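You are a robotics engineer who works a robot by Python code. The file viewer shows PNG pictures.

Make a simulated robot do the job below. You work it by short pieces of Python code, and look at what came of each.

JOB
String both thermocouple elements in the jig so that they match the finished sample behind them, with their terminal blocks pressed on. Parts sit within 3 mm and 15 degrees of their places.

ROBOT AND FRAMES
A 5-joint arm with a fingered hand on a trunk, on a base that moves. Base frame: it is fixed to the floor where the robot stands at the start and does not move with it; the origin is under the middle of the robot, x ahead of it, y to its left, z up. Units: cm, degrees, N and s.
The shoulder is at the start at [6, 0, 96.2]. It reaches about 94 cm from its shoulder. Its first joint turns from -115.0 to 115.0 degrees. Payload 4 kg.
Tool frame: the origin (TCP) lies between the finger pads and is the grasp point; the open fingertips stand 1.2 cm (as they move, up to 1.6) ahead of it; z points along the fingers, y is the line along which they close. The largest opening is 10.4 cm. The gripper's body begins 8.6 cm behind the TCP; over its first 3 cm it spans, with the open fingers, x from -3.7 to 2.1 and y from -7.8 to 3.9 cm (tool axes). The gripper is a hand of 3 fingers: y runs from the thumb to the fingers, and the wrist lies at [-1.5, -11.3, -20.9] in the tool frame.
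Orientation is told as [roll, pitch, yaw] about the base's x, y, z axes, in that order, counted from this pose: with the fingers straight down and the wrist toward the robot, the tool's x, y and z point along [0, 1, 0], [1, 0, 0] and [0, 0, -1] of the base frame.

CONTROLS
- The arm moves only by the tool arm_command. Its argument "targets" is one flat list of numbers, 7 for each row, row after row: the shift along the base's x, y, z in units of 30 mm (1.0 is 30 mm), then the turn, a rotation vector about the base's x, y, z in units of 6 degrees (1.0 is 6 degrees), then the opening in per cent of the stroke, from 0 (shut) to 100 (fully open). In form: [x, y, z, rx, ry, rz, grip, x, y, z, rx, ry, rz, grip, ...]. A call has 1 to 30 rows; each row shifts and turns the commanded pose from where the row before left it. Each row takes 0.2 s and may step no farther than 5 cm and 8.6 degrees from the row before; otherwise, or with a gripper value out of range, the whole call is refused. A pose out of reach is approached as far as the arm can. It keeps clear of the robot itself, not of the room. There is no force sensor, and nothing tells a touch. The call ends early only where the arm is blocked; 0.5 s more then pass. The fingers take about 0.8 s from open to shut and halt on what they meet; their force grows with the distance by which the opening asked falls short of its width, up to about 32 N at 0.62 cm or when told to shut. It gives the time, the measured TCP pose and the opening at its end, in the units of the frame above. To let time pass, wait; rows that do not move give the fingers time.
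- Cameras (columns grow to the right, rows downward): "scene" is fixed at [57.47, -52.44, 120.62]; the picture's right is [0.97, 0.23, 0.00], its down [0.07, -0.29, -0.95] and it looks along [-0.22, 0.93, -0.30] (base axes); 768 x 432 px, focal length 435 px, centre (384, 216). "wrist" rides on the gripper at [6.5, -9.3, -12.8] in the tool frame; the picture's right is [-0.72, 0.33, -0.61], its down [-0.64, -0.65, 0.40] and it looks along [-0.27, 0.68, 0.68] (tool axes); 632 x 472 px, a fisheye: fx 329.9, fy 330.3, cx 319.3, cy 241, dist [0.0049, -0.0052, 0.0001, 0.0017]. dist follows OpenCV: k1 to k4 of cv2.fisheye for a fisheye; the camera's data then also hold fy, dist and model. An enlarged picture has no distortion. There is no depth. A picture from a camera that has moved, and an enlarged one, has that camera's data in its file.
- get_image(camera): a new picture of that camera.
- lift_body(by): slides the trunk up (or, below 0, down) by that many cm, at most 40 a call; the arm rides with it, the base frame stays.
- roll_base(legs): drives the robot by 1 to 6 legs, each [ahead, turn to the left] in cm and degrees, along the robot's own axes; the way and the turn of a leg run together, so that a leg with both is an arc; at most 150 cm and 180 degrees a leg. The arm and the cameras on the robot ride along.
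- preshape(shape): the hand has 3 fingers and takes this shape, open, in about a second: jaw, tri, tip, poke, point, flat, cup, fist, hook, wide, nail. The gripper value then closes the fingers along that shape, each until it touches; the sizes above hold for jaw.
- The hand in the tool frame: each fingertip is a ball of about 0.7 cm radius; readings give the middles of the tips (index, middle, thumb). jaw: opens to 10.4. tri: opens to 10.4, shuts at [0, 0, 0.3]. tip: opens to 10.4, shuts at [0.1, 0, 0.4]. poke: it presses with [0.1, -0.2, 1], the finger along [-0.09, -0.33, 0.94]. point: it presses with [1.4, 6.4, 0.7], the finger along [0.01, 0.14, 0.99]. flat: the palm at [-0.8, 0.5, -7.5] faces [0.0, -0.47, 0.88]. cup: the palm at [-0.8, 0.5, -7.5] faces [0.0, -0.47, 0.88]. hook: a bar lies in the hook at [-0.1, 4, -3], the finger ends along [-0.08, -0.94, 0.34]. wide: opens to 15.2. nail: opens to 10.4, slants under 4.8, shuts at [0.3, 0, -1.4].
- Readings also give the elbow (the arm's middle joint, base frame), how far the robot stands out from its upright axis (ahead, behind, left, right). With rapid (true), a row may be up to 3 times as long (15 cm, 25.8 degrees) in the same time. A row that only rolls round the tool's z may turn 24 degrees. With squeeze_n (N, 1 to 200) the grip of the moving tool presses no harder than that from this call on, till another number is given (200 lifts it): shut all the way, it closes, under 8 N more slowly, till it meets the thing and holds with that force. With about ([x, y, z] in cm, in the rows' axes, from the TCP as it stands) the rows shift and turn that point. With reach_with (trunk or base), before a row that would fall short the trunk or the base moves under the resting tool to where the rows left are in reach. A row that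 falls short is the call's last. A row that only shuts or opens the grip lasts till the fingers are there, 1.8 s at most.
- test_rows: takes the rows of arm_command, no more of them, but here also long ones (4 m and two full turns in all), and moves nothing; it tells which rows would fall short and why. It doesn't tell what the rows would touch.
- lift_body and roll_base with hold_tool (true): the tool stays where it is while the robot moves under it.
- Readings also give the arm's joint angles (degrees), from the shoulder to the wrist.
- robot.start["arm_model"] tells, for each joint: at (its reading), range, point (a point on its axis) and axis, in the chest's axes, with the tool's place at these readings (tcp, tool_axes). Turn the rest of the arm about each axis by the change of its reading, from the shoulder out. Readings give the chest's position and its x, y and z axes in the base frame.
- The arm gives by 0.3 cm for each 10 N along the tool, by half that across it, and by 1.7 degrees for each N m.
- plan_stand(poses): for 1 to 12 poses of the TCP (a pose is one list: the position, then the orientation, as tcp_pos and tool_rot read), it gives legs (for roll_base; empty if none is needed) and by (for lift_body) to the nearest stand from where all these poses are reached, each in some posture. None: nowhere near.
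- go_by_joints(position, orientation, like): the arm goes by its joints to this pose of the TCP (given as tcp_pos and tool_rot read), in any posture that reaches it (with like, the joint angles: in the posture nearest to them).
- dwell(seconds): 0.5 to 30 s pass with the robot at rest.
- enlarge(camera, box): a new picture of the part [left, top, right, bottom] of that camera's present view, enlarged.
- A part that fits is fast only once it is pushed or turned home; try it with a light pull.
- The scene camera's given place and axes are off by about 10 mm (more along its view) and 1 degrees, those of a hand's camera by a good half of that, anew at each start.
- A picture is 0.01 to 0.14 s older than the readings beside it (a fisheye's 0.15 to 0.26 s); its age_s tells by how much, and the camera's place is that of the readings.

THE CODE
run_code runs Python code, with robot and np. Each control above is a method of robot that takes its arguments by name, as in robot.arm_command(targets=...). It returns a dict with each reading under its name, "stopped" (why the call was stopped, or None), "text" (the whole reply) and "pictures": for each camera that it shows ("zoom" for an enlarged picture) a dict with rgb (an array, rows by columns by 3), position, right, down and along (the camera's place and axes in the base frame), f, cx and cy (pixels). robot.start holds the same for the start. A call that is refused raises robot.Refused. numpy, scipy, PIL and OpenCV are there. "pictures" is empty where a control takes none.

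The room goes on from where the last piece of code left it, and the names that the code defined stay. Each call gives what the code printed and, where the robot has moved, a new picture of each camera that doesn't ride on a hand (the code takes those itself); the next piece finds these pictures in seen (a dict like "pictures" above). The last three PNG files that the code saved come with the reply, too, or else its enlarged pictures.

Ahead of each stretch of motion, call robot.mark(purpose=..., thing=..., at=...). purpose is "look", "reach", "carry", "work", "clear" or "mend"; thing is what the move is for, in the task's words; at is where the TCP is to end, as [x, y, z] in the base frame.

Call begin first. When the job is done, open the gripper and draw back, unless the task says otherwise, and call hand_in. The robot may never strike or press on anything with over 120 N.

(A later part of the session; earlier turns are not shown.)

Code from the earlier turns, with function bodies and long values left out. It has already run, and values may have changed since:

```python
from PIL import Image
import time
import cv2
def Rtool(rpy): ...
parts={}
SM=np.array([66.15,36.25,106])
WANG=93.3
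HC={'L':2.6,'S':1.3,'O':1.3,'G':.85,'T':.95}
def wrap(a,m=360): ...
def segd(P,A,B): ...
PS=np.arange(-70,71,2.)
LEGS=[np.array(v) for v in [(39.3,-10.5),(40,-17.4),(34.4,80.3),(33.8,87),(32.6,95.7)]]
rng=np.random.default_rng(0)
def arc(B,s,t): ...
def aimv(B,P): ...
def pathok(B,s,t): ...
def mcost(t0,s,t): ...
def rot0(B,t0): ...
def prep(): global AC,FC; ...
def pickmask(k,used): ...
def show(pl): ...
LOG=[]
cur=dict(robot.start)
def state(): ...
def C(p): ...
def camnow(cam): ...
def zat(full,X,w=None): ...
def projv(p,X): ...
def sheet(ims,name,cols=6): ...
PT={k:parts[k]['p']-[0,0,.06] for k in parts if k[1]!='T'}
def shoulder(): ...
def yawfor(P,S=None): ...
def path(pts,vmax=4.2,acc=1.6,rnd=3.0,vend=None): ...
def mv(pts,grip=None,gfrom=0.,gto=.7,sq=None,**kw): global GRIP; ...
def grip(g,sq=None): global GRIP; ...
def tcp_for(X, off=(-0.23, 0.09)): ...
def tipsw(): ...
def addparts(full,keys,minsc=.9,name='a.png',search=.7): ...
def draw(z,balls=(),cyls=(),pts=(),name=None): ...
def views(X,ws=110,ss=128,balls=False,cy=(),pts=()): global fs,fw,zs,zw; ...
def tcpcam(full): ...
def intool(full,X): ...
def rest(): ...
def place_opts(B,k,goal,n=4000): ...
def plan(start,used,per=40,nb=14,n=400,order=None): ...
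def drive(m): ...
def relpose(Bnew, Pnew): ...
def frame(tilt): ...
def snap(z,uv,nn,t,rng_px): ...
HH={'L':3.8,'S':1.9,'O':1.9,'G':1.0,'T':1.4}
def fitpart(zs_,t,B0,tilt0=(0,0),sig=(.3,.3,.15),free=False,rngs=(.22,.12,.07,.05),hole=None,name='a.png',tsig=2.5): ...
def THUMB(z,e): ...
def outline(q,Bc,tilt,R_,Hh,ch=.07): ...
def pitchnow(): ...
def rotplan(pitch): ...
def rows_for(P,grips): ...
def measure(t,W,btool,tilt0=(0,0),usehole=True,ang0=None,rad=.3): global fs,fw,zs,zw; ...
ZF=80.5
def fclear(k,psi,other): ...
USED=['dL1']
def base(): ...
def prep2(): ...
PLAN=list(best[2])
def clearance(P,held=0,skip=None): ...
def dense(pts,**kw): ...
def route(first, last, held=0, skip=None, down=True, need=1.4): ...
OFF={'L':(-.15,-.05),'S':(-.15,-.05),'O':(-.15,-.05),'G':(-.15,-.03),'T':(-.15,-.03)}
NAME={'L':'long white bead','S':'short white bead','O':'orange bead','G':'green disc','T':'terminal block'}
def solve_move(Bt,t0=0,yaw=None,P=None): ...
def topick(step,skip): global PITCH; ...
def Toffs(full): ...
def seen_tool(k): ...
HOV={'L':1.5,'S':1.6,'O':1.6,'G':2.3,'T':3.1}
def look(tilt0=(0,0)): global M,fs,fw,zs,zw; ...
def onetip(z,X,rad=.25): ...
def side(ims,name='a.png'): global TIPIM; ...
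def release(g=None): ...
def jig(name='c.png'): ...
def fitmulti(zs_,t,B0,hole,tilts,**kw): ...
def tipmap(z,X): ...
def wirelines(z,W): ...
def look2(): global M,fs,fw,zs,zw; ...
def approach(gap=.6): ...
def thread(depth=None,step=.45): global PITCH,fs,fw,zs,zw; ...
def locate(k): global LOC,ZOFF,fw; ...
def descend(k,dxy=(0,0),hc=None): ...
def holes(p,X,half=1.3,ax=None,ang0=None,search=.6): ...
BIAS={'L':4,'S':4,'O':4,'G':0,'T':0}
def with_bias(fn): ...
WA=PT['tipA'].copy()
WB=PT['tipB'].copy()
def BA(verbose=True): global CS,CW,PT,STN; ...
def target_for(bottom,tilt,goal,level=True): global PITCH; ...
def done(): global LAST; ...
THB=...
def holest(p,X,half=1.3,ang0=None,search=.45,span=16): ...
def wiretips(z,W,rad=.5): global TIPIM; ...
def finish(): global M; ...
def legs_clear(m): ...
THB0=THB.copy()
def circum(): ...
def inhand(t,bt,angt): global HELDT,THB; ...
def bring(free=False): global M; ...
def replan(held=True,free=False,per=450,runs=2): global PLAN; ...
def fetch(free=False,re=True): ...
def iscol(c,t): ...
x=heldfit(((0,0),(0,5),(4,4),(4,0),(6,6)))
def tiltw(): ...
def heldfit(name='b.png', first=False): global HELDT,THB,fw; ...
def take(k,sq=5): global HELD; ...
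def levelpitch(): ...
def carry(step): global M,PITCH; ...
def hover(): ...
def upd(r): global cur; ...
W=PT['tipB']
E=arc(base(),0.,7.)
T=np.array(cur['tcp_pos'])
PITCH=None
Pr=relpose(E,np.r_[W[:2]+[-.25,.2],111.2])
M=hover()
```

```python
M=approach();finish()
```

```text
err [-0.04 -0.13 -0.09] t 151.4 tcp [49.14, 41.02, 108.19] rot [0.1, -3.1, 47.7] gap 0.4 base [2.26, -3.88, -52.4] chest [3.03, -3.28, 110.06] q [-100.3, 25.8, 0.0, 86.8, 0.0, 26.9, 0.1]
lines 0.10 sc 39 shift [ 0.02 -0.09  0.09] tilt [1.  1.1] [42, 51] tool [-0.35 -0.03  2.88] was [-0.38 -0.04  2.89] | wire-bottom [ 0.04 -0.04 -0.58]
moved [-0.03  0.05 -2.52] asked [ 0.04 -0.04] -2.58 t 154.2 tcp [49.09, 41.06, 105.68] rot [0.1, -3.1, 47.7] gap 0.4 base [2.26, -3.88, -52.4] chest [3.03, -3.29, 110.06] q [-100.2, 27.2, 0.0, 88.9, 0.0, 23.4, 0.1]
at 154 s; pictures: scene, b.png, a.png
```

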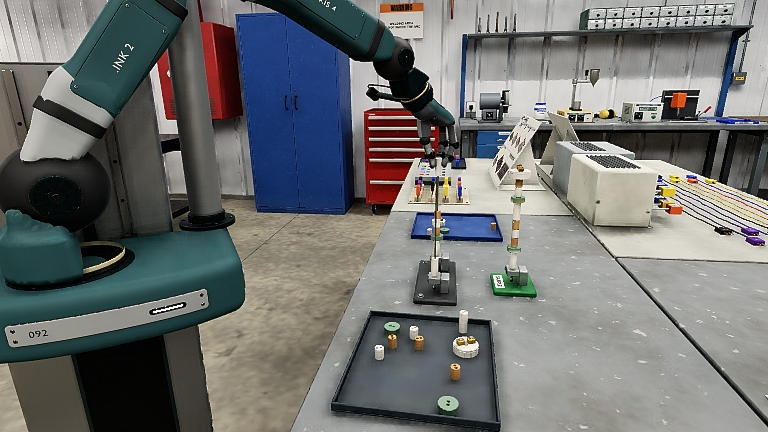

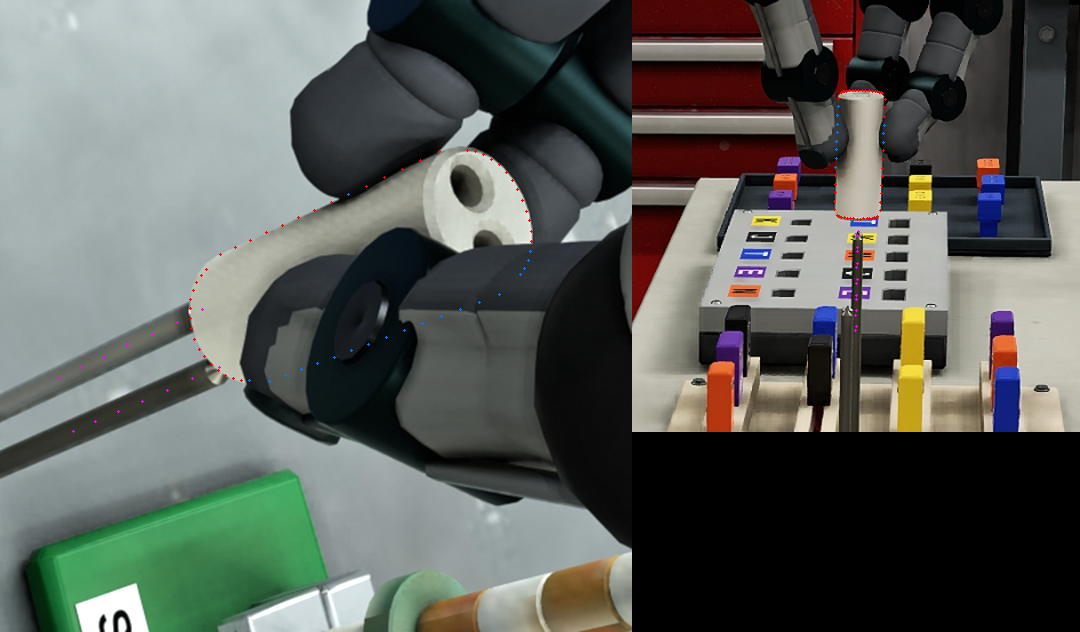

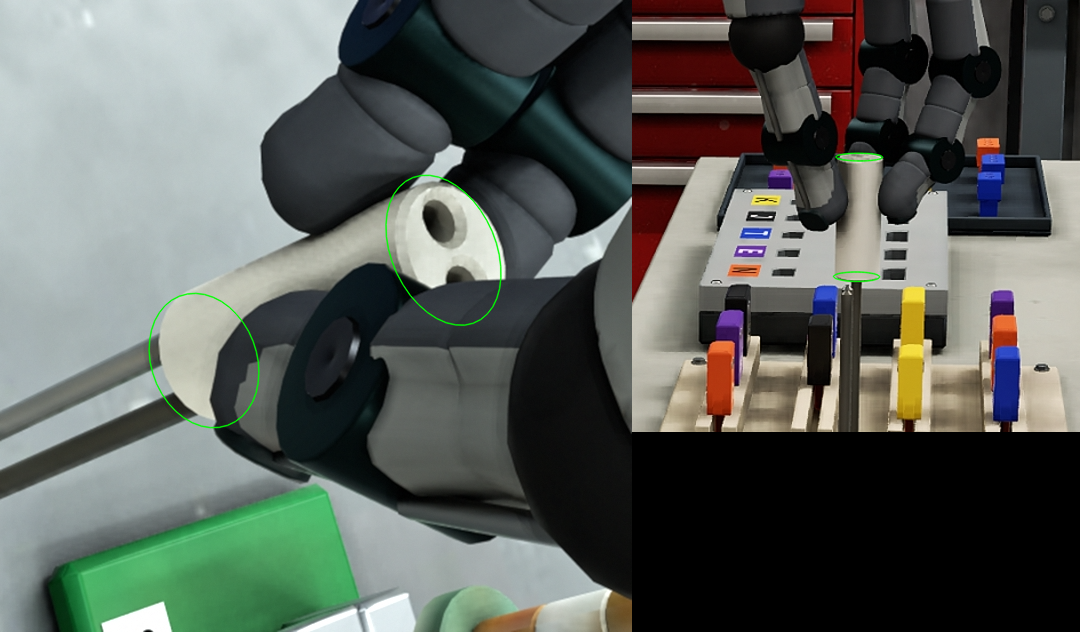

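```python
done()
_aimv=aimv
def aimv(B,P):
    psi,r,q1=_aimv(B,P);return psi,r,q1*1.065   # the pole limits the swing to about -100
def bokv(B):
    ok=(34.1-.058*B[...,1]-B[...,0]>=28)&(B[...,1]>-10)&(B[...,0]>-20)&(B[...,1]<135)
    for l in LEGS: ok&=np.hypot(B[...,0]-l[0],B[...,1]-l[1])>=35.5
    return ok
def aclear(P,psi,r):
    u=np.array([np.cos(np.radians(psi)),np.sin(np.radians(psi))]);v=np.array([-u[1],u[0]]);P=P[:2];m=99
    for O,ro in ((WA,1.0),(WB,2.1),(SM,2.1)):
        m=min(m,segd(O[:2],P-1.3*v,P-1.3*v-u*r)-5.5-ro,np.linalg.norm(O[:2]-(P-9.3*u+6.7*v))-2.6-ro)
    return m
prep2();print(PS[AC['dL2']>2.5].min())
t_=time.time();show(replan(held=False,free=True));print(time.time()-t_);jig()
```

```text
t 155.2 tcp [49.09, 41.06, 105.69] rot [0.1, -3.1, 47.7] gap 2.35 base [2.26, -3.88, -52.4] chest [3.03, -3.29, 110.06] q [-100.2, 27.2, 0.0, 88.9, 0.0, 23.4, 0.1]
[[0.65, 1.77, 0.41], [-1.24, 1.82, 0.42], [0.01, -1.98, 0.36]]
-4.0
same order 1611
free order 1740
cost 1611
dG2 [0. 0. 0.] [  2.  -4. -52.] psi 5 r 50 | [  0. -29. -26.] [-10.  23. -79.] psi 11 r 60
dO3 [0. 0. 0.] [-10.  23. -79.] psi -12 r 66 | [  0. -47. -50.] [   1.   67. -129.] psi -33 r 62
dS2 [0. 0. 0.] [   1.   67. -129.] psi -51 r 73 | [ 0. 42. 49.] [ -9.  28. -80.] psi 7 r 59
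dO2 [  0. -15. -10.] [-10.  43. -90.] psi -25 r 66 | [ 0. 48. 30.] [  2.  -3. -59.] psi 39 r 59
dL2 [  0. -31.  -0.] [-14.  24. -59.] psi -3 r 67 | [ 0. 32. -0.] [  3.  -4. -59.] psi 40 r 59
dG1 [0. 0. 0.] [  3.  -4. -59.] psi 30 r 45 | [-38. -85.  25.] [ -4.  80. -73.] psi -41 r 69
bG1 [  0. -27.  -2.] [-12. 107. -75.] psi -30 r 68 | [ 0. 65. -9.] [  0.  43. -84.] psi 3 r 49
dS1 [0. 0. 0.] [  0.  43. -84.] psi -28 r 53 | [ 0. 22. 11.] [  5.  21. -73.] psi 17 r 46
dO1 [0. 0. 0.] [  5.  21. -73.] psi -10 r 39 | [  0. -49. -16.] [ -3.  69. -89.] psi -33 r 63
bS1 [0. 0. 0.] [ -3.  69. -89.] psi 1 r 49 | [  0. -20.   3.] [ -4.  89. -86.] psi -40 r 68
bO3 [  0. -22. -27.] [  -1.  111. -113.] psi -27 r 74 | [ 0. 99. 52.] [  4.  15. -61.] psi 35 r 52
bT [  0. -29.  -1.] [-10.  41. -62.] psi 35 r 67 | [-59. -16.  21.] [  -4.   56. -100.] psi -11 r 55
dT [0. 0. 0.] [  -4.   56. -100.] psi -33 r 73 | [ 0. 55. 36.] [  4.   2. -64.] psi 36 r 55
21.266078233718872
at 155 s; pictures: scene, c.png
```

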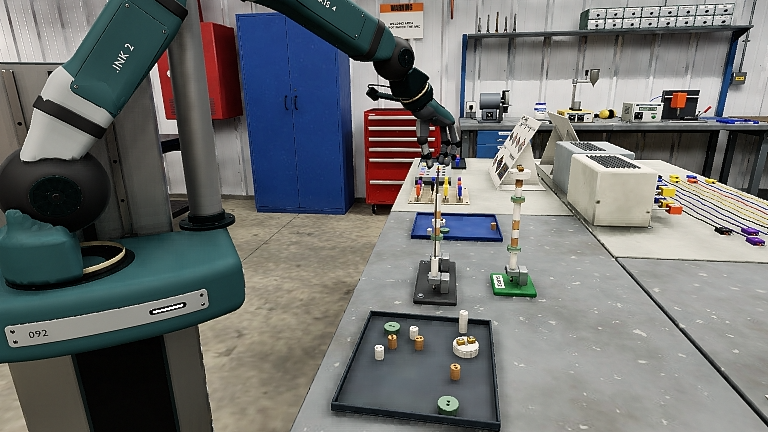

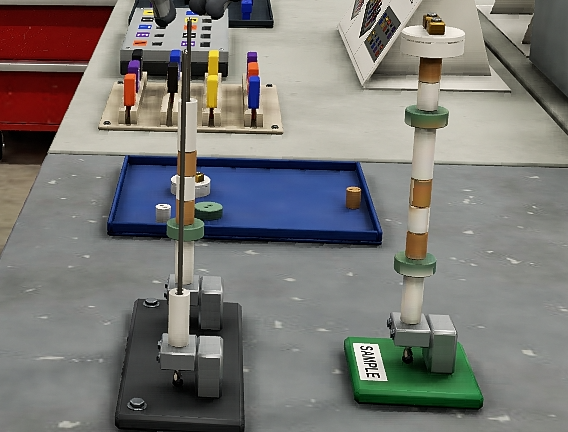

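```python
OFF.update(L=(-.28,.1),S=(-.28,.1),O=(-.28,.1),G=(-.22,.04),T=(-.22,.04));HC['G']=.72
fetch(re=False)
```

```text
dG2 psi 5.3 r 49.6 q1 -61.4 fc 0.93 arm 23.6
err [ 0.25 -0.14 -0.04] t 160.0 tcp [55.4, -2.68, 86.26] rot [0.0, 0.0, 4.3] gap 3.74 base [2.26, -3.87, -52.4] chest [3.03, -3.29, 110.06] q [-57.1, 28.6, 0.0, 127.0, 0.0, -12.9, 0.4]
dG2 n 5 shift [0.03 0.07 0.07] res 0.02 ang 87.6 tool [ 0.   -0.11  4.86] zoff 0.04
err [-0.25  0.1   0.08] t 161.8 tcp [54.99, -2.38, 81.63] rot [-0.3, 0.0, 5.3] gap 3.74 base [2.26, -3.88, -52.4] chest [3.02, -3.29, 110.07] q [-57.5, 36.1, 0.0, 126.1, 0.0, -19.4, -0.1]
t 162.5 tcp [55.03, -2.39, 81.65] rot [-0.4, 0.1, 5.1] gap 2.58 base [2.26, -3.88, -52.4] chest [3.03, -3.29, 110.07] q [-57.5, 36.0, 0.0, 126.0, 0.0, -19.4, -0.1]
[[0.65, 2.14, 0.42], [-1.1, 1.73, 0.3], [0.03, -2.02, 0.32]]
in hand: holes 0.94 turn -0.3 | fit 40 tilt about tool x,y [1.4 1.6] bottom [-0.26 -0.18  1.15] gap 2.42 [[0.56, 1.68, 0.38], [-1.07, 1.66, 0.36], [0.03, -2.02, 0.32]]
at 163 s; pictures: scene, a.png, c.png, b.png
```

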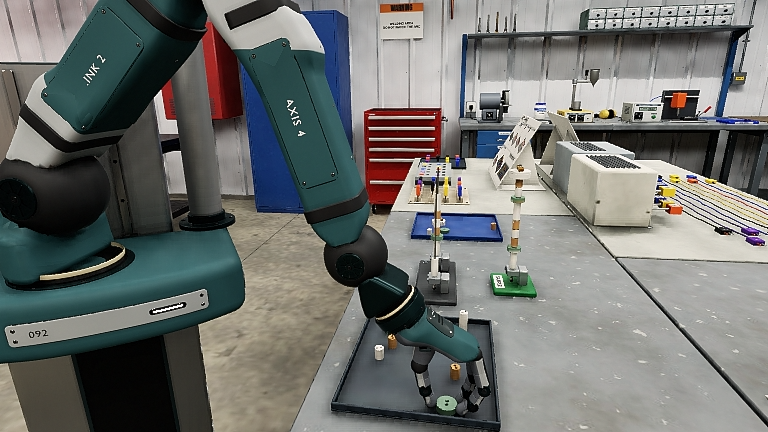

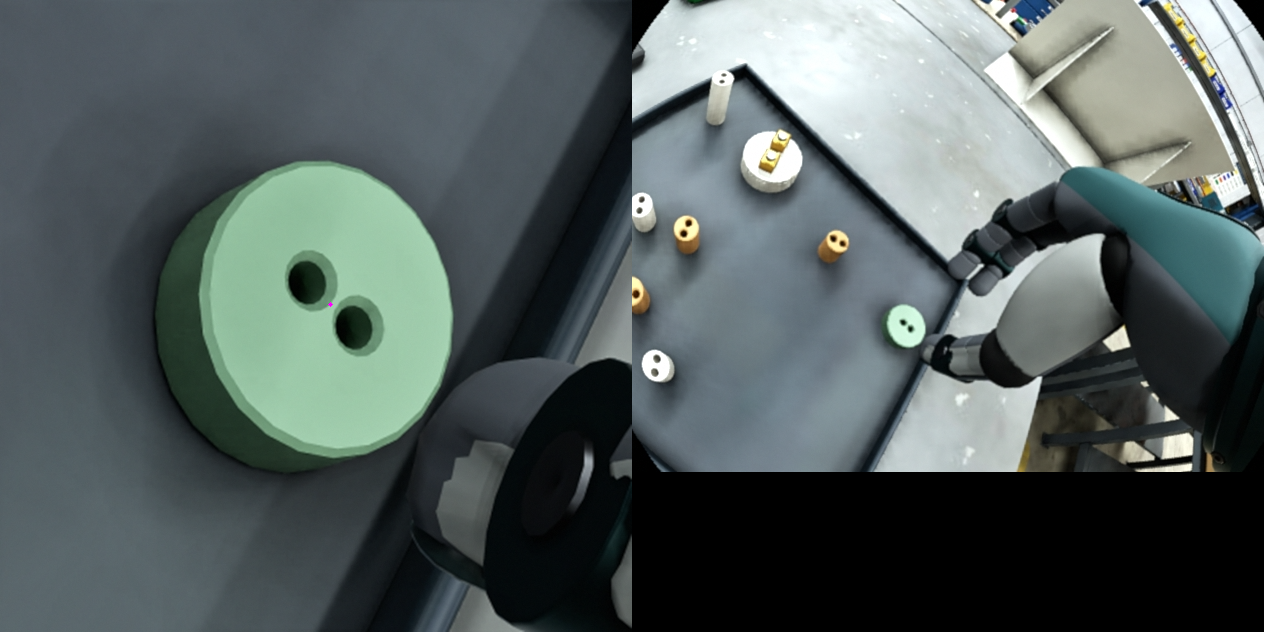

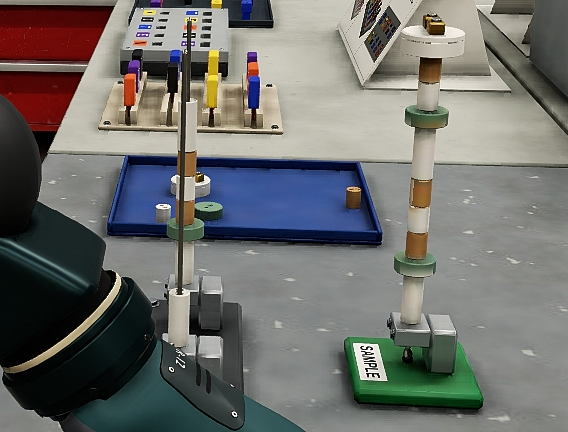

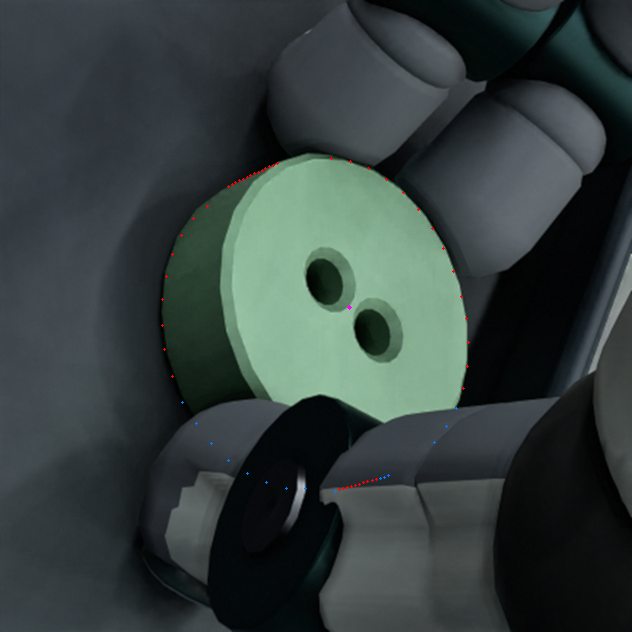

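```python
bring()
```

```text
same order 1622
[('dG2', [0.0, 0.0, 0.0], [0.0, -29.0, -35.0]), ('dO3', [0.0, 8.0, -7.0], [0.0, -46.0, -1.0]), ('dS2', [0.0, 0.0, 0.0], [0.0, 39.0, 8.0])]
goal 11.3 r 58.9 q1 -104.7 pitch 0.0 [  0.  -29.1 -34.6] [40.8 34.4]
err [0.13 0.26 0.05] t 167.6 tcp [46.14, 34.82, 109.4] rot [0.1, 0.4, 45.8] gap 2.13 base [2.26, -3.87, -52.4] chest [3.03, -3.27, 110.06] q [-98.3, 15.8, 0.0, 98.1, 0.0, 28.9, 0.1]
in hand: holes 0.96 turn -2.2 | fit 30 tilt about tool x,y [1.3 3.4] bottom [-0.28 -0.04  1.16] gap 2.13 [[0.6, 1.84, 0.33], [-1.07, 1.66, 0.36], [-0.02, -2.0, 0.35]]
drive [[-26.8, -34.4]] off [-0.  -0.1 -0. ]
t 169.8 tcp [51.0, 27.63, 109.37] rot [-0.1, 0.2, 11.5] gap 2.15 base [-6.96, 20.78, -86.8] chest [-6.81, 20.77, 110.16] q [-98.3, 17.4, 0.0, 96.5, 0.0, 29.3, -0.3]
err [ 0.16 -0.09  0.09] t 171.5 tcp [50.3, 29.97, 108.67] rot [-0.1, 0.2, 13.6] gap 2.15 base [-6.96, 20.78, -86.8] chest [-6.8, 20.81, 110.16] q [-100.7, 17.5, 0.0, 97.7, 0.0, 28.0, -0.1]
tips -0.07 0.08 45 52 | outline [-0.06  0.06] 19.0 agree holes ang 94.5 sc 0.95 yaw err 1.2 tilt [0.4 2.3] [39, 37] tool [-0.32  0.01  1.24] | tips sc 99 shift [ 0.04 -0.06  0.04] | wire-bottom [-0.09  0.11 -2.56]
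err [-0.06  0.01 -0.09] t 173.2 tcp [50.08, 30.07, 106.62] rot [-0.1, -1.7, 13.7] gap 2.11 base [-6.96, 20.78, -86.8] chest [-6.81, 20.81, 110.16] q [-100.7, 17.6, 0.0, 101.6, 0.0, 22.0, 0.0]
lines 0.04 sc 37 shift [ 0.04 -0.06  0.09] tilt [-0.8 -1.4] [36, 38] tool [-0.39  0.    1.23] was [-0.32  0.01  1.24] | wire-bottom [-0.11  0.17 -0.69]
moved [-0.16  0.33 -2.12] asked [-0.11  0.17] -2.19 t 175.9 tcp [49.93, 30.41, 104.54] rot [0.0, -1.7, 13.8] gap 2.09 base [-6.96, 20.77, -86.8] chest [-6.79, 20.78, 110.16] q [-100.9, 19.1, 0.0, 103.2, 0.0, 18.9, 0.1]
at 176 s; pictures: scene, c.png, b.png, a.png
```

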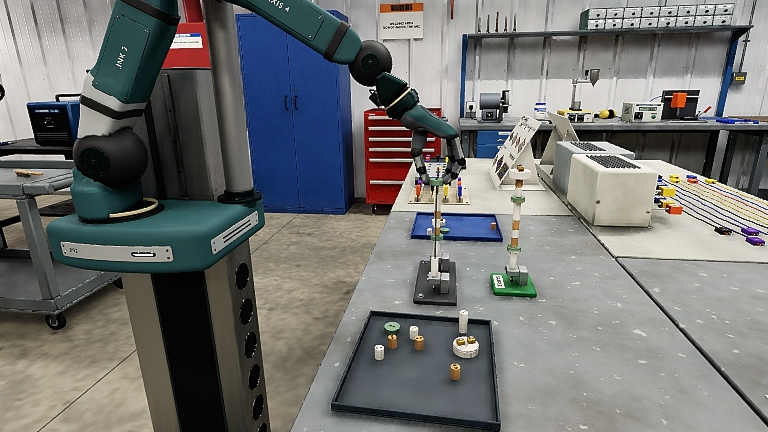

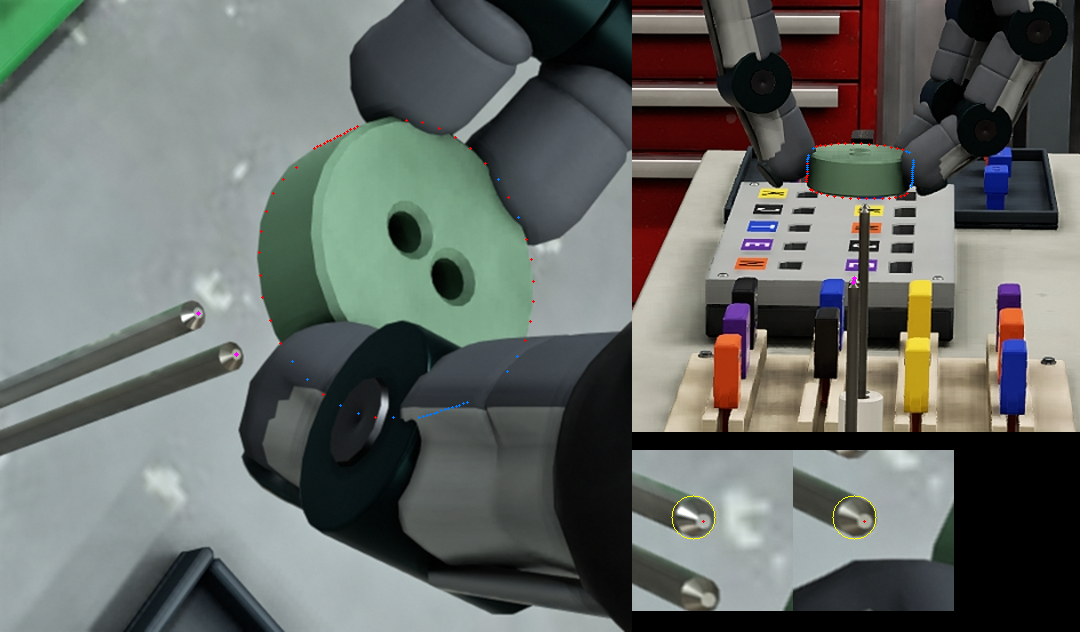

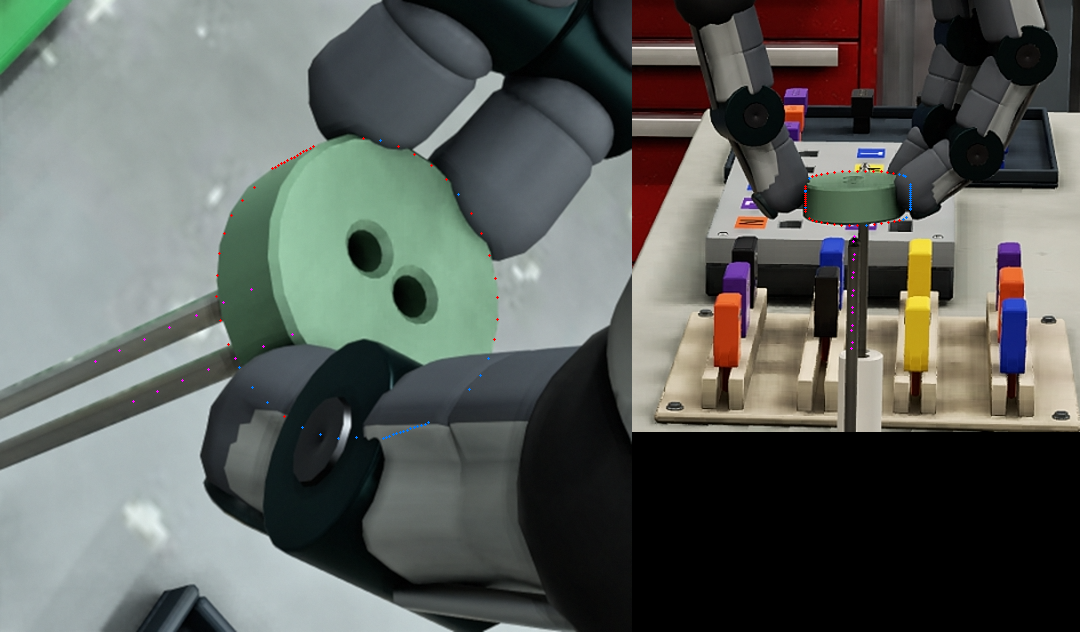

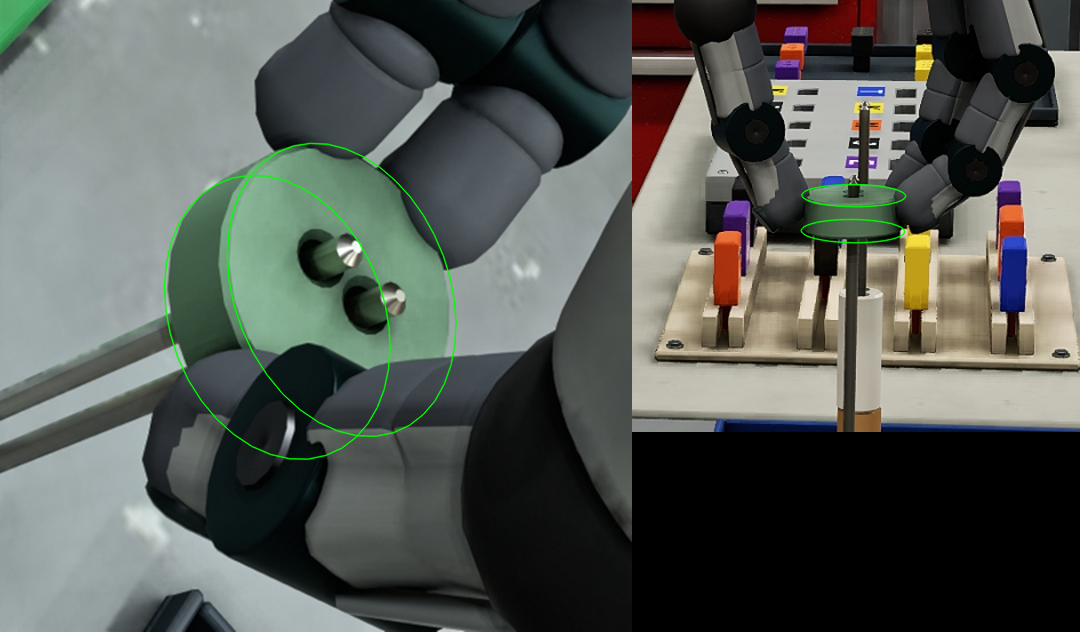

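```python
def aimv(B,P):
    psi,r,q1=_aimv(B,P);return psi,r,q1*1.08
done();fetch(free=True)
```

```text
t 177.0 tcp [50.13, 30.26, 104.39] rot [0.0, -1.7, 13.8] gap 3.61 base [-6.96, 20.78, -86.8] chest [-6.81, 20.81, 110.16] q [-100.9, 19.2, 0.0, 103.2, 0.0, 18.8, 0.1]
[[0.65, 2.62, 0.36], [-1.18, 2.65, 0.35], [0.0, -2.73, 0.33]]
same order 1579
free order 1699
[('dO3', [0.0, 0.0, 0.0], [0.0, -46.0, -25.0]), ('dS2', [0.0, 0.0, 0.0], [0.0, 41.0, 22.0]), ('dO2', [0.0, -21.0, -0.0], [0.0, 44.0, 32.0])]
dO3 psi -11.1 r 63.3 q1 -81.8 fc 1.83 arm 14.1
err [-0.06  0.1  -0.26] t 179.9 tcp [55.66, 4.32, 86.44] rot [-0.2, -0.2, -10.8] gap 2.31 base [-6.96, 20.78, -86.8] chest [-6.81, 20.81, 110.16] q [-76.2, 43.2, 0.0, 96.9, 0.0, 2.6, -0.3]
dO3 n 6 shift [ 0.06 -0.04 -0.15] res 0.01 ang 109.8 tool [-0.34  0.2   4.26] zoff 0.14
err [-0.11  0.12  0.18] t 181.6 tcp [55.67, 4.33, 81.91] rot [0.2, -0.2, -11.4] gap 2.31 base [-6.96, 20.78, -86.8] chest [-6.8, 20.81, 110.16] q [-76.1, 48.9, 0.0, 95.5, 0.0, -1.4, 0.3]
t 182.7 tcp [55.66, 4.34, 81.94] rot [0.2, -0.2, -11.4] gap 0.5 base [-6.96, 20.78, -86.8] chest [-6.8, 20.81, 110.16] q [-76.1, 48.8, 0.0, 95.5, 0.0, -1.5, 0.3]
[[0.6, 0.93, 0.38], [-1.04, 0.92, 0.42], [0.1, -1.13, 0.3]]
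in hand: holes 0.97 turn -4.8 | fit 25 tilt about tool x,y [2.4 0.7] bottom [-0.25 -0.18  1.45] gap 0.5 [[0.6, 0.93, 0.38], [-1.04, 0.92, 0.42], [0.1, -1.13, 0.3]]
at 183 s; pictures: scene, a.png, c.png, b.png
```

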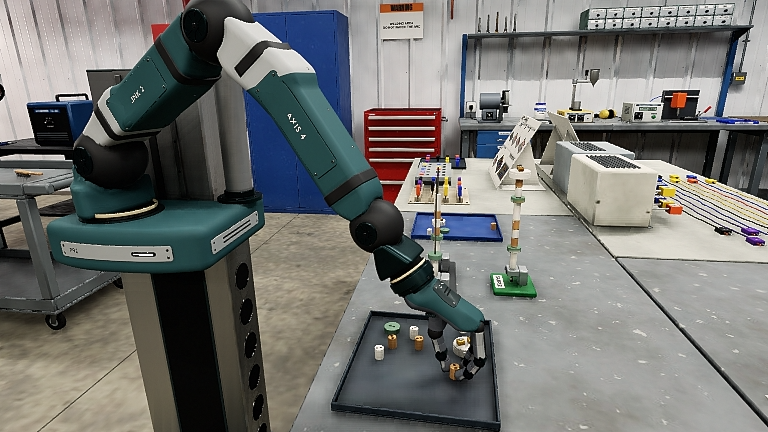

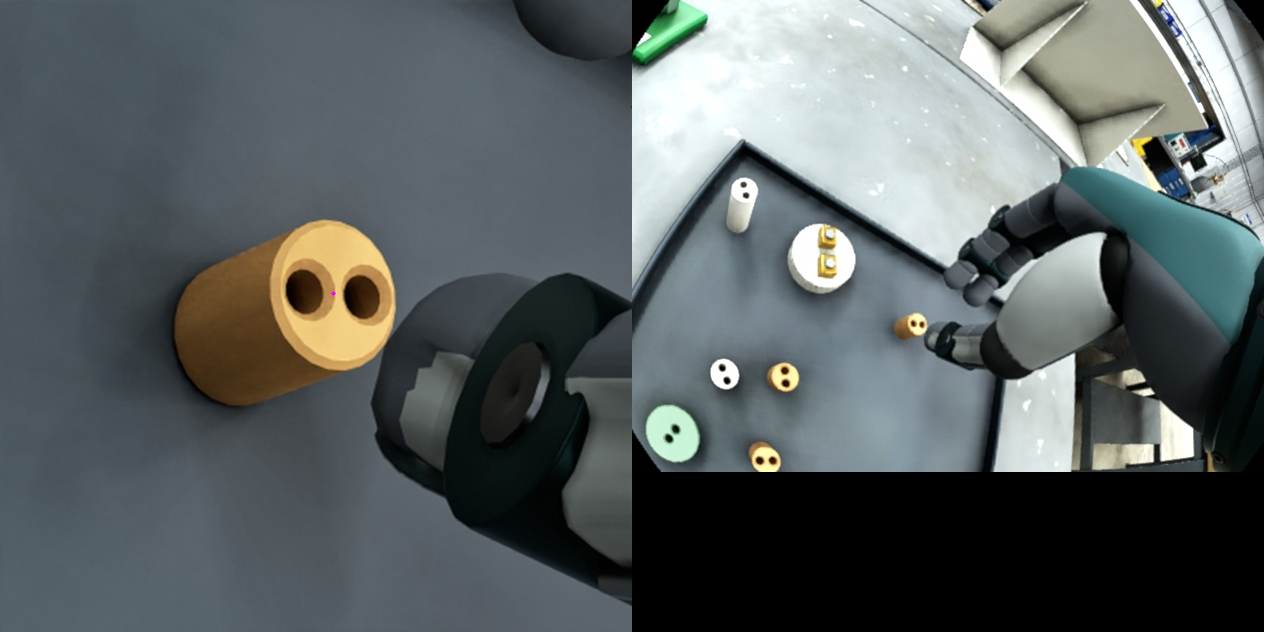

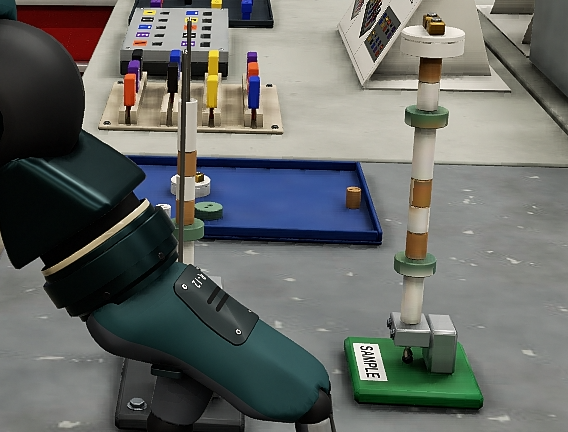

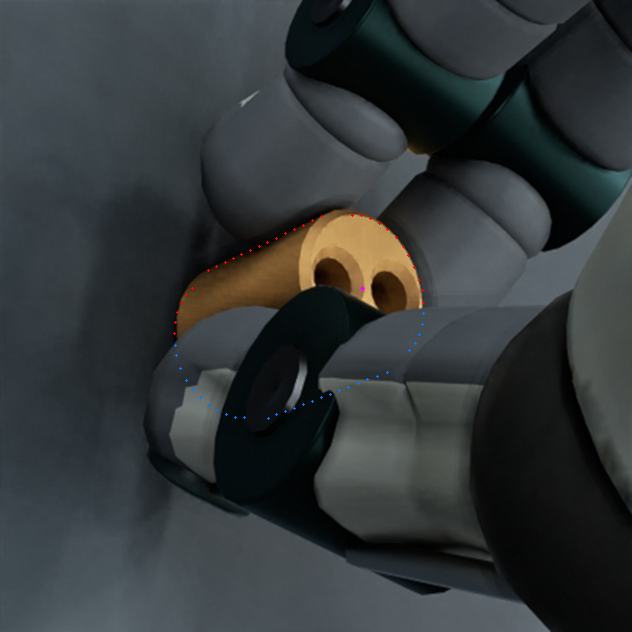

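```python
BIAS.update(L=1,S=1,O=1);bring()
```

```text
dead end 8
same order 1599
[('dO3', [0.0, 0.0, 0.0], [0.0, -37.0, -24.0]), ('dS2', [0.0, 0.0, 0.0], [0.0, 40.0, 36.0]), ('dO2', [0.0, -27.0, -14.0], [-17.0, 51.0, 49.0])]
goal -23.1 r 57.9 q1 -94.3 pitch -2.1 [  0.  -36.8 -23.6] [42.9 32.3]
err [ 0.22 -0.17  0.06] t 185.7 tcp [51.45, 16.48, 109.71] rot [-0.1, -1.7, 0.1] gap 0.38 base [-6.96, 20.78, -86.8] chest [-6.8, 20.8, 110.16] q [-87.2, 14.7, 0.0, 100.4, 0.0, 26.2, 0.0]
in hand: holes 0.96 turn 0.5 | fit 23 tilt about tool x,y [ 1.9 -0.2] bottom [-0.28 -0.18  1.46] gap 0.38 [[0.6, 0.93, 0.38], [-1.04, 0.92, 0.42], [-0.04, -1.21, 0.26]]
drive [[-37.3, -23.7]] off [ 0.1 -0.1  0.2]
t 188.3 tcp [50.54, 30.18, 109.75] rot [0.0, -1.7, -23.1] gap 0.53 base [-1.31, 57.26, -110.3] chest [-1.22, 57.24, 110.11] q [-87.2, 14.6, 0.0, 100.5, 0.0, 26.1, 0.1]
err [-0.04  0.03  0.04] t 189.1 tcp [50.45, 30.02, 108.64] rot [-0.1, -1.7, -23.3] gap 0.53 base [-1.31, 57.24, -110.3] chest [-1.23, 57.21, 110.11] q [-87.0, 15.3, 0.0, 101.5, 0.0, 24.5, -0.1]
tips -0.08 0.12 -78 87 | outline [-0.07  0.1 ] 17.8 agree holes ang 91.8 sc 0.95 yaw err -1.5 tilt [ 3.7 -2.5] [28, 46] tool [-0.37  0.07  1.62] | tips sc 99 shift [ 0.05 -0.07  0.07] | wire-bottom [-0.22  0.29 -2.18]
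err [ 0.19 -0.07 -0.15] t 190.7 tcp [50.33, 30.25, 106.91] rot [0.1, -1.8, -23.1] gap 0.53 base [-1.31, 57.25, -110.3] chest [-1.23, 57.21, 110.11] q [-87.2, 15.9, 0.0, 103.5, 0.0, 21.9, 0.0]
lines -0.05 sc 16 shift [ 0.08 -0.04 -0.07] tilt [ 3.8 -2.5] [28, 47] tool [-0.34  0.06  1.61] was [-0.37  0.07  1.62] | wire-bottom [-0.03 -0.04 -0.53]
moved [-0.18 -0.02 -1.86] asked [-0.03 -0.04] -2.03 t 193.4 tcp [50.18, 30.2, 105.02] rot [0.0, -1.7, -23.4] gap 0.53 base [-1.31, 57.24, -110.3] chest [-1.23, 57.21, 110.11] q [-87.2, 17.3, 0.0, 105.1, 0.0, 18.9, 0.0]
at 193 s; pictures: scene, c.png, b.png, a.png
```

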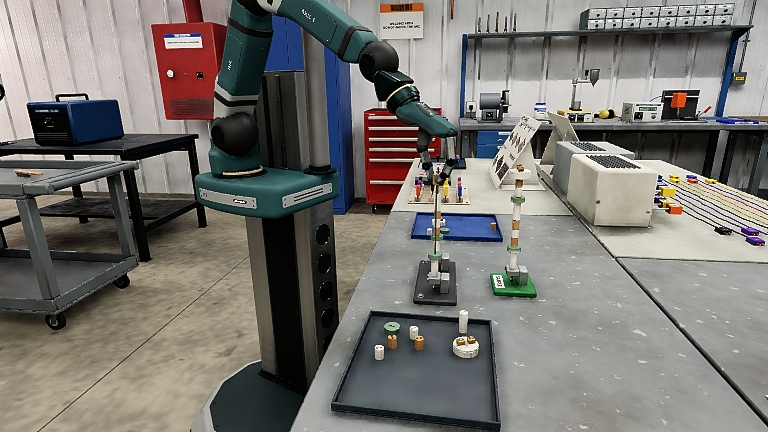

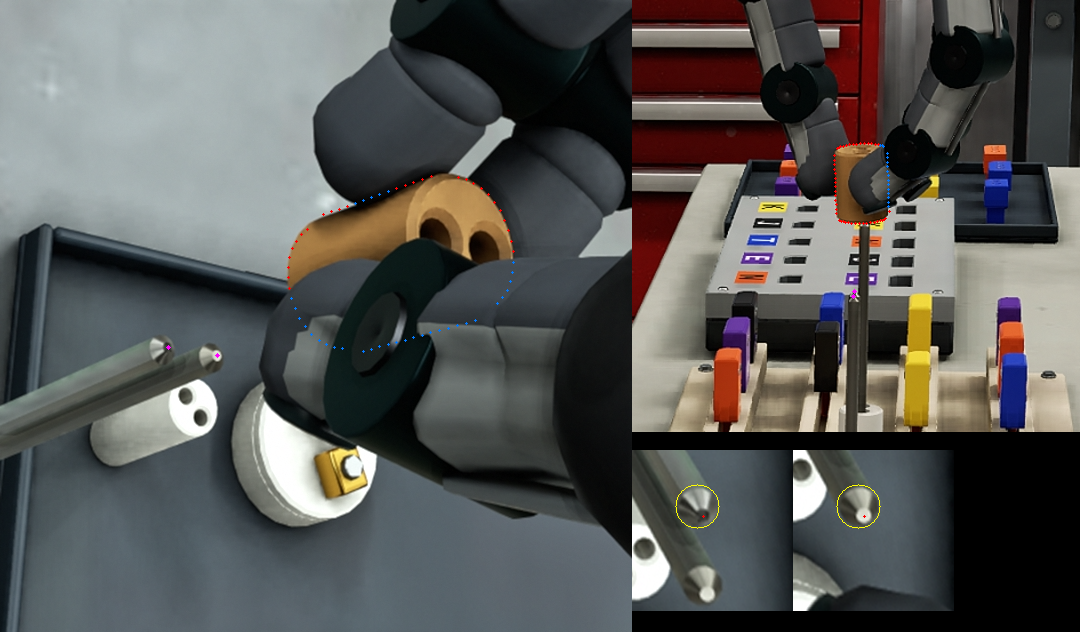

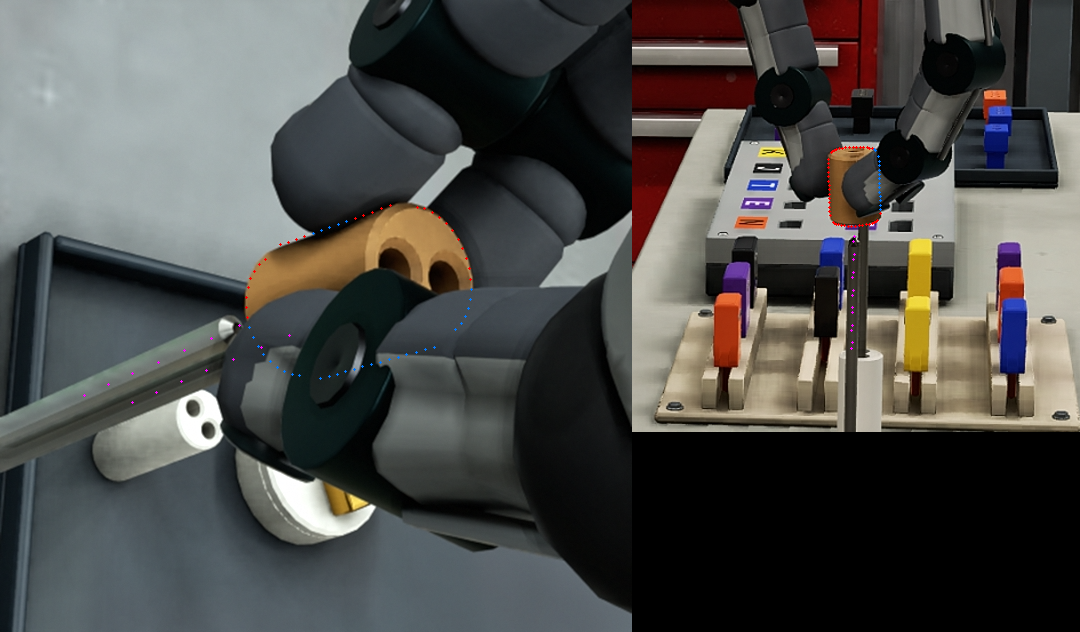

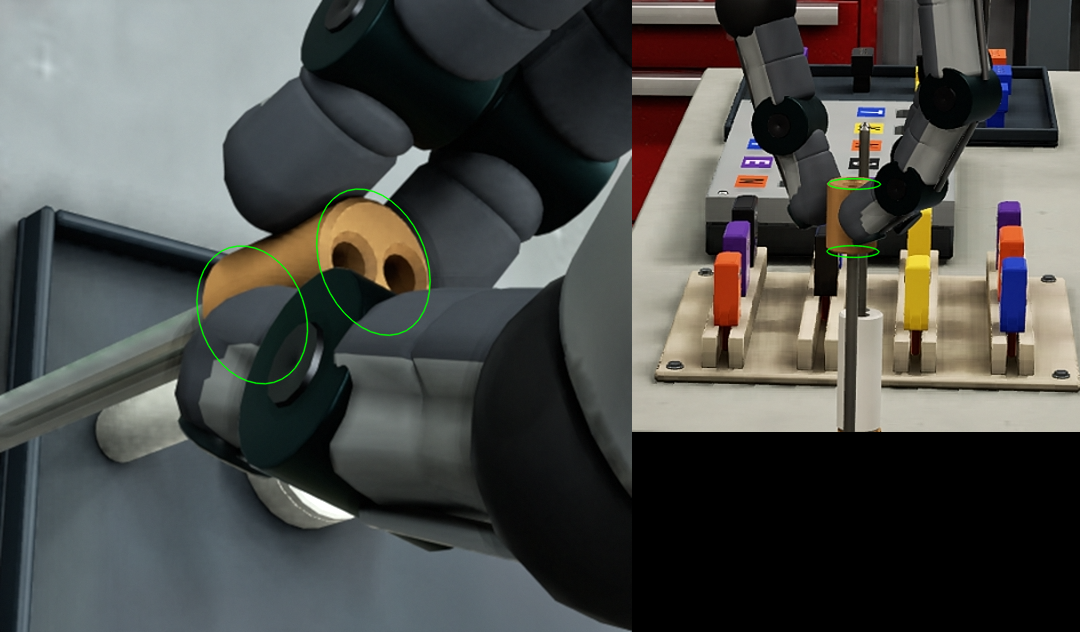

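```python
done();fetch(free=True)
```

```text
t 194.5 tcp [50.18, 30.2, 105.04] rot [0.0, -1.7, -23.4] gap 1.98 base [-1.31, 57.25, -110.3] chest [-1.23, 57.21, 110.11] q [-87.2, 17.3, 0.0, 105.1, 0.0, 18.9, 0.0]
[[0.58, 1.88, 0.35], [-1.07, 1.82, 0.39], [-0.01, -1.84, 0.26]]
dead end 8
dead end 8
same order 1000000000
dead end 9
free order 1000000000
Traceback (most recent call last):
  File "code82", line 2, in <module>
    done();fetch(free=True)
           ~~~~~^^^^^^^^^^^
  File "code70", line 3, in fetch
    if re: replan(held=False,free=free);print([(s[0],np.round(s[1]).tolist(),np.round(s[4]).tolist()) for s in PLAN[:3]])
           ~~~~~~^^^^^^^^^^^^^^^^^^^^^^
  File "code69", line 13, in replan
    assert b[0]<1e8;PLAN=list(b[2]);return b
           ^^^^^^^^
AssertionError
at 195 s; pictures: scene
```

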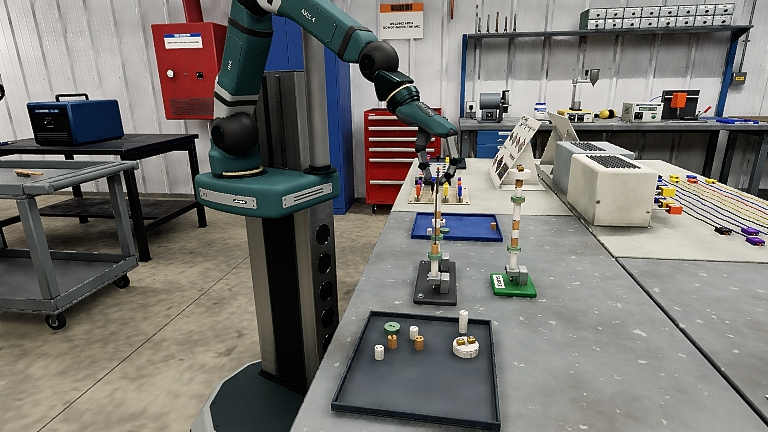

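```python
def expand(Bs,k,used,n=500,nt=6):
    m=len(Bs);pm=pickmask(k,used)
    if not pm.any(): return None
    if k in('bO3','dT','dG1','dL2'): n*=3;nt=12
    i=np.repeat(np.arange(m),n);s=rng.uniform(-110,110,m*n);t=rng.normal(0,22,m*n)*(rng.random(m*n)<.85)
    t0=np.where(rng.random(m*n)<.3,rng.uniform(-75,75,m*n),0);z=np.arange(m*n)%n<12;s[z]=0;t[z]=0;t0[z]=0
    B0=rot0(Bs[i],t0);B1=arc(B0,s,t);psi,r,q1=aimv(B1,parts[k]['p']);D=wrap(WANG-parts[k]['ang'],180)
    ok=(r>38)&(r<(76 if k=='bO3' else 75))&(abs(q1)<106)&(abs(psi)<68)&(np.interp(psi,PS,pm*1.)>.99)&(abs(psi+D)<53)
    i,s,t,t0,B0,B1,psi=[a[ok] for a in(i,s,t,t0,B0,B1,psi)]
    ok=pathok(B0,s,t);i,s,t,t0,B1,psi=[np.repeat(a[ok],nt,0) for a in(i,s,t,t0,B1,psi)];N=len(i)
    if N==0: return None
    Wp=WA if k[0]=='d' else WB;goal=psi+D
    t20=np.where(rng.random(N)<.3,rng.uniform(-70,70,N),0);t2=rng.normal(0,25,N)*(rng.random(N)<.85)
    u=rng.random(N)<.5;t2=np.where(u,goal-rng.uniform(70,98,N)-B1[:,2]-t20,t2);s2=np.zeros(N)
    stay=abs(aimv(B1,Wp)[0]-goal)<1.0;t2[stay]=0;t20[stay]=0;B10=rot0(B1,t20)
    for _ in range(7):
        f=aimv(arc(B10,s2,t2),Wp)[0]-goal;g=(aimv(arc(B10,s2+.1,t2),Wp)[0]-goal-f)/.1
        s2=s2-np.clip(f/np.where(abs(g)<1e-3,1e-3,g),-35,35)
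    s2[stay]=0;B2=arc(B10,s2,t2);p2,r2,q2=aimv(B2,Wp)
    ok=(abs(p2-goal)<1.01)&(r2>40)&(r2<73)&(abs(q2)<106)&(abs(s2)<140)&pathok(B10,s2,t2)
    c=mcost(t0,s,t)+mcost(t20,s2,t2)
    return [a[ok] for a in(i,c,np.c_[t0,s,t],B1,psi,np.c_[t20,s2,t2],B2,p2)]
t_=time.time();show(replan(held=False,free=True,runs=1));print(time.time()-t_)
```

```text
same order 1501
free order 1543
cost 1501
dS2 [0. 0. 0.] [  -1.   57. -110.] psi -45 r 65 | [ 0. 40. 33.] [ -4.  18. -77.] psi 17 r 56
dO2 [  0. -30. -29.] [  -3.   47. -106.] psi -31 r 63 | [ 0. 47. 50.] [  4.   3. -56.] psi 36 r 54
dL2 [  0. -24.  -1.] [ -9.  22. -58.] psi -2 r 62 | [-32.  34.  42.] [  3.  -9. -48.] psi 44 r 61
dG1 [0. 0. 0.] [  3.  -9. -48.] psi 35 r 46 | [-39. -81.   0.] [ -2.  72. -87.] psi -37 r 63
bG1 [  0. -37.  -0.] [ -4. 110. -87.] psi -35 r 64 | [ 0. 62. -3.] [ -2.  48. -90.] psi -2 r 51
dS1 [0. 0. 0.] [ -2.  48. -90.] psi -31 r 58 | [ 0. 28.  9.] [  0.  20. -81.] psi 17 r 52
dO1 [0. 0. 0.] [  0.  20. -81.] psi -7 r 44 | [  0. -46.   9.] [-10.  64. -73.] psi -27 r 65
bS1 [0. 0. 0.] [-10.  64. -73.] psi 5 r 54 | [  0. -19. -30.] [ -11.   83. -102.] psi -32 r 72
bO3 [  0. -31. -12.] [  -1.  113. -115.] psi -28 r 75 | [  0. 103.  56.] [  5.  14. -58.] psi 37 r 52
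bT [  0. -26.  -0.] [ -9.  36. -58.] psi 39 r 69 | [-46. -16.   6.] [ -5.  52. -99.] psi -7 r 56
dT [0. 0. 0.] [ -5.  52. -99.] psi -30 r 72 | [ 0. 54. 40.] [  5.  -0. -59.] psi 39 r 55
8.194606065750122
at 195 s; pictures: none, as the robot has not moved
```

```python
fetch(re=False)
```

```text
dS2 psi -44.9 r 65.3 q1 -70.7 fc 1.66 arm 10.9
err [-0.07  0.22  0.05] t 197.3 tcp [43.86, 6.98, 86.75] rot [0.0, -0.1, -44.7] gap 1.99 base [-1.31, 57.25, -110.3] chest [-1.23, 57.21, 110.11] q [-65.7, 45.3, 0.0, 92.0, 0.0, 5.5, 0.0]
dS2 n 6 shift [ 0.18 -0.06  0.05] res 0.01 ang 30.0 tool [-0.19  0.15  4.55] zoff -0.04
err [ 0.05  0.08 -0.2 ] t 199.3 tcp [43.99, 6.91, 81.71] rot [0.0, -0.1, -44.7] gap 1.99 base [-1.31, 57.25, -110.3] chest [-1.23, 57.2, 110.11] q [-65.6, 51.4, 0.0, 90.6, 0.0, 0.7, 0.0]
t 200.4 tcp [43.99, 6.91, 81.71] rot [0.0, -0.1, -44.7] gap 0.45 base [-1.31, 57.25, -110.3] chest [-1.23, 57.2, 110.11] q [-65.6, 51.4, 0.0, 90.7, 0.0, 0.7, 0.0]
[[0.69, 0.87, 0.43], [-1.08, 1.05, 0.5], [0.03, -1.1, 0.27]]
in hand: holes 0.93 turn 0.9 | fit 26 tilt about tool x,y [ 5.2 -2.6] bottom [-0.45 -0.01  1.28] gap 0.42 [[0.69, 0.87, 0.43], [-1.08, 1.05, 0.5], [0.03, -1.1, 0.27]]
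at 201 s; pictures: scene, a.png, c.png, b.png
```

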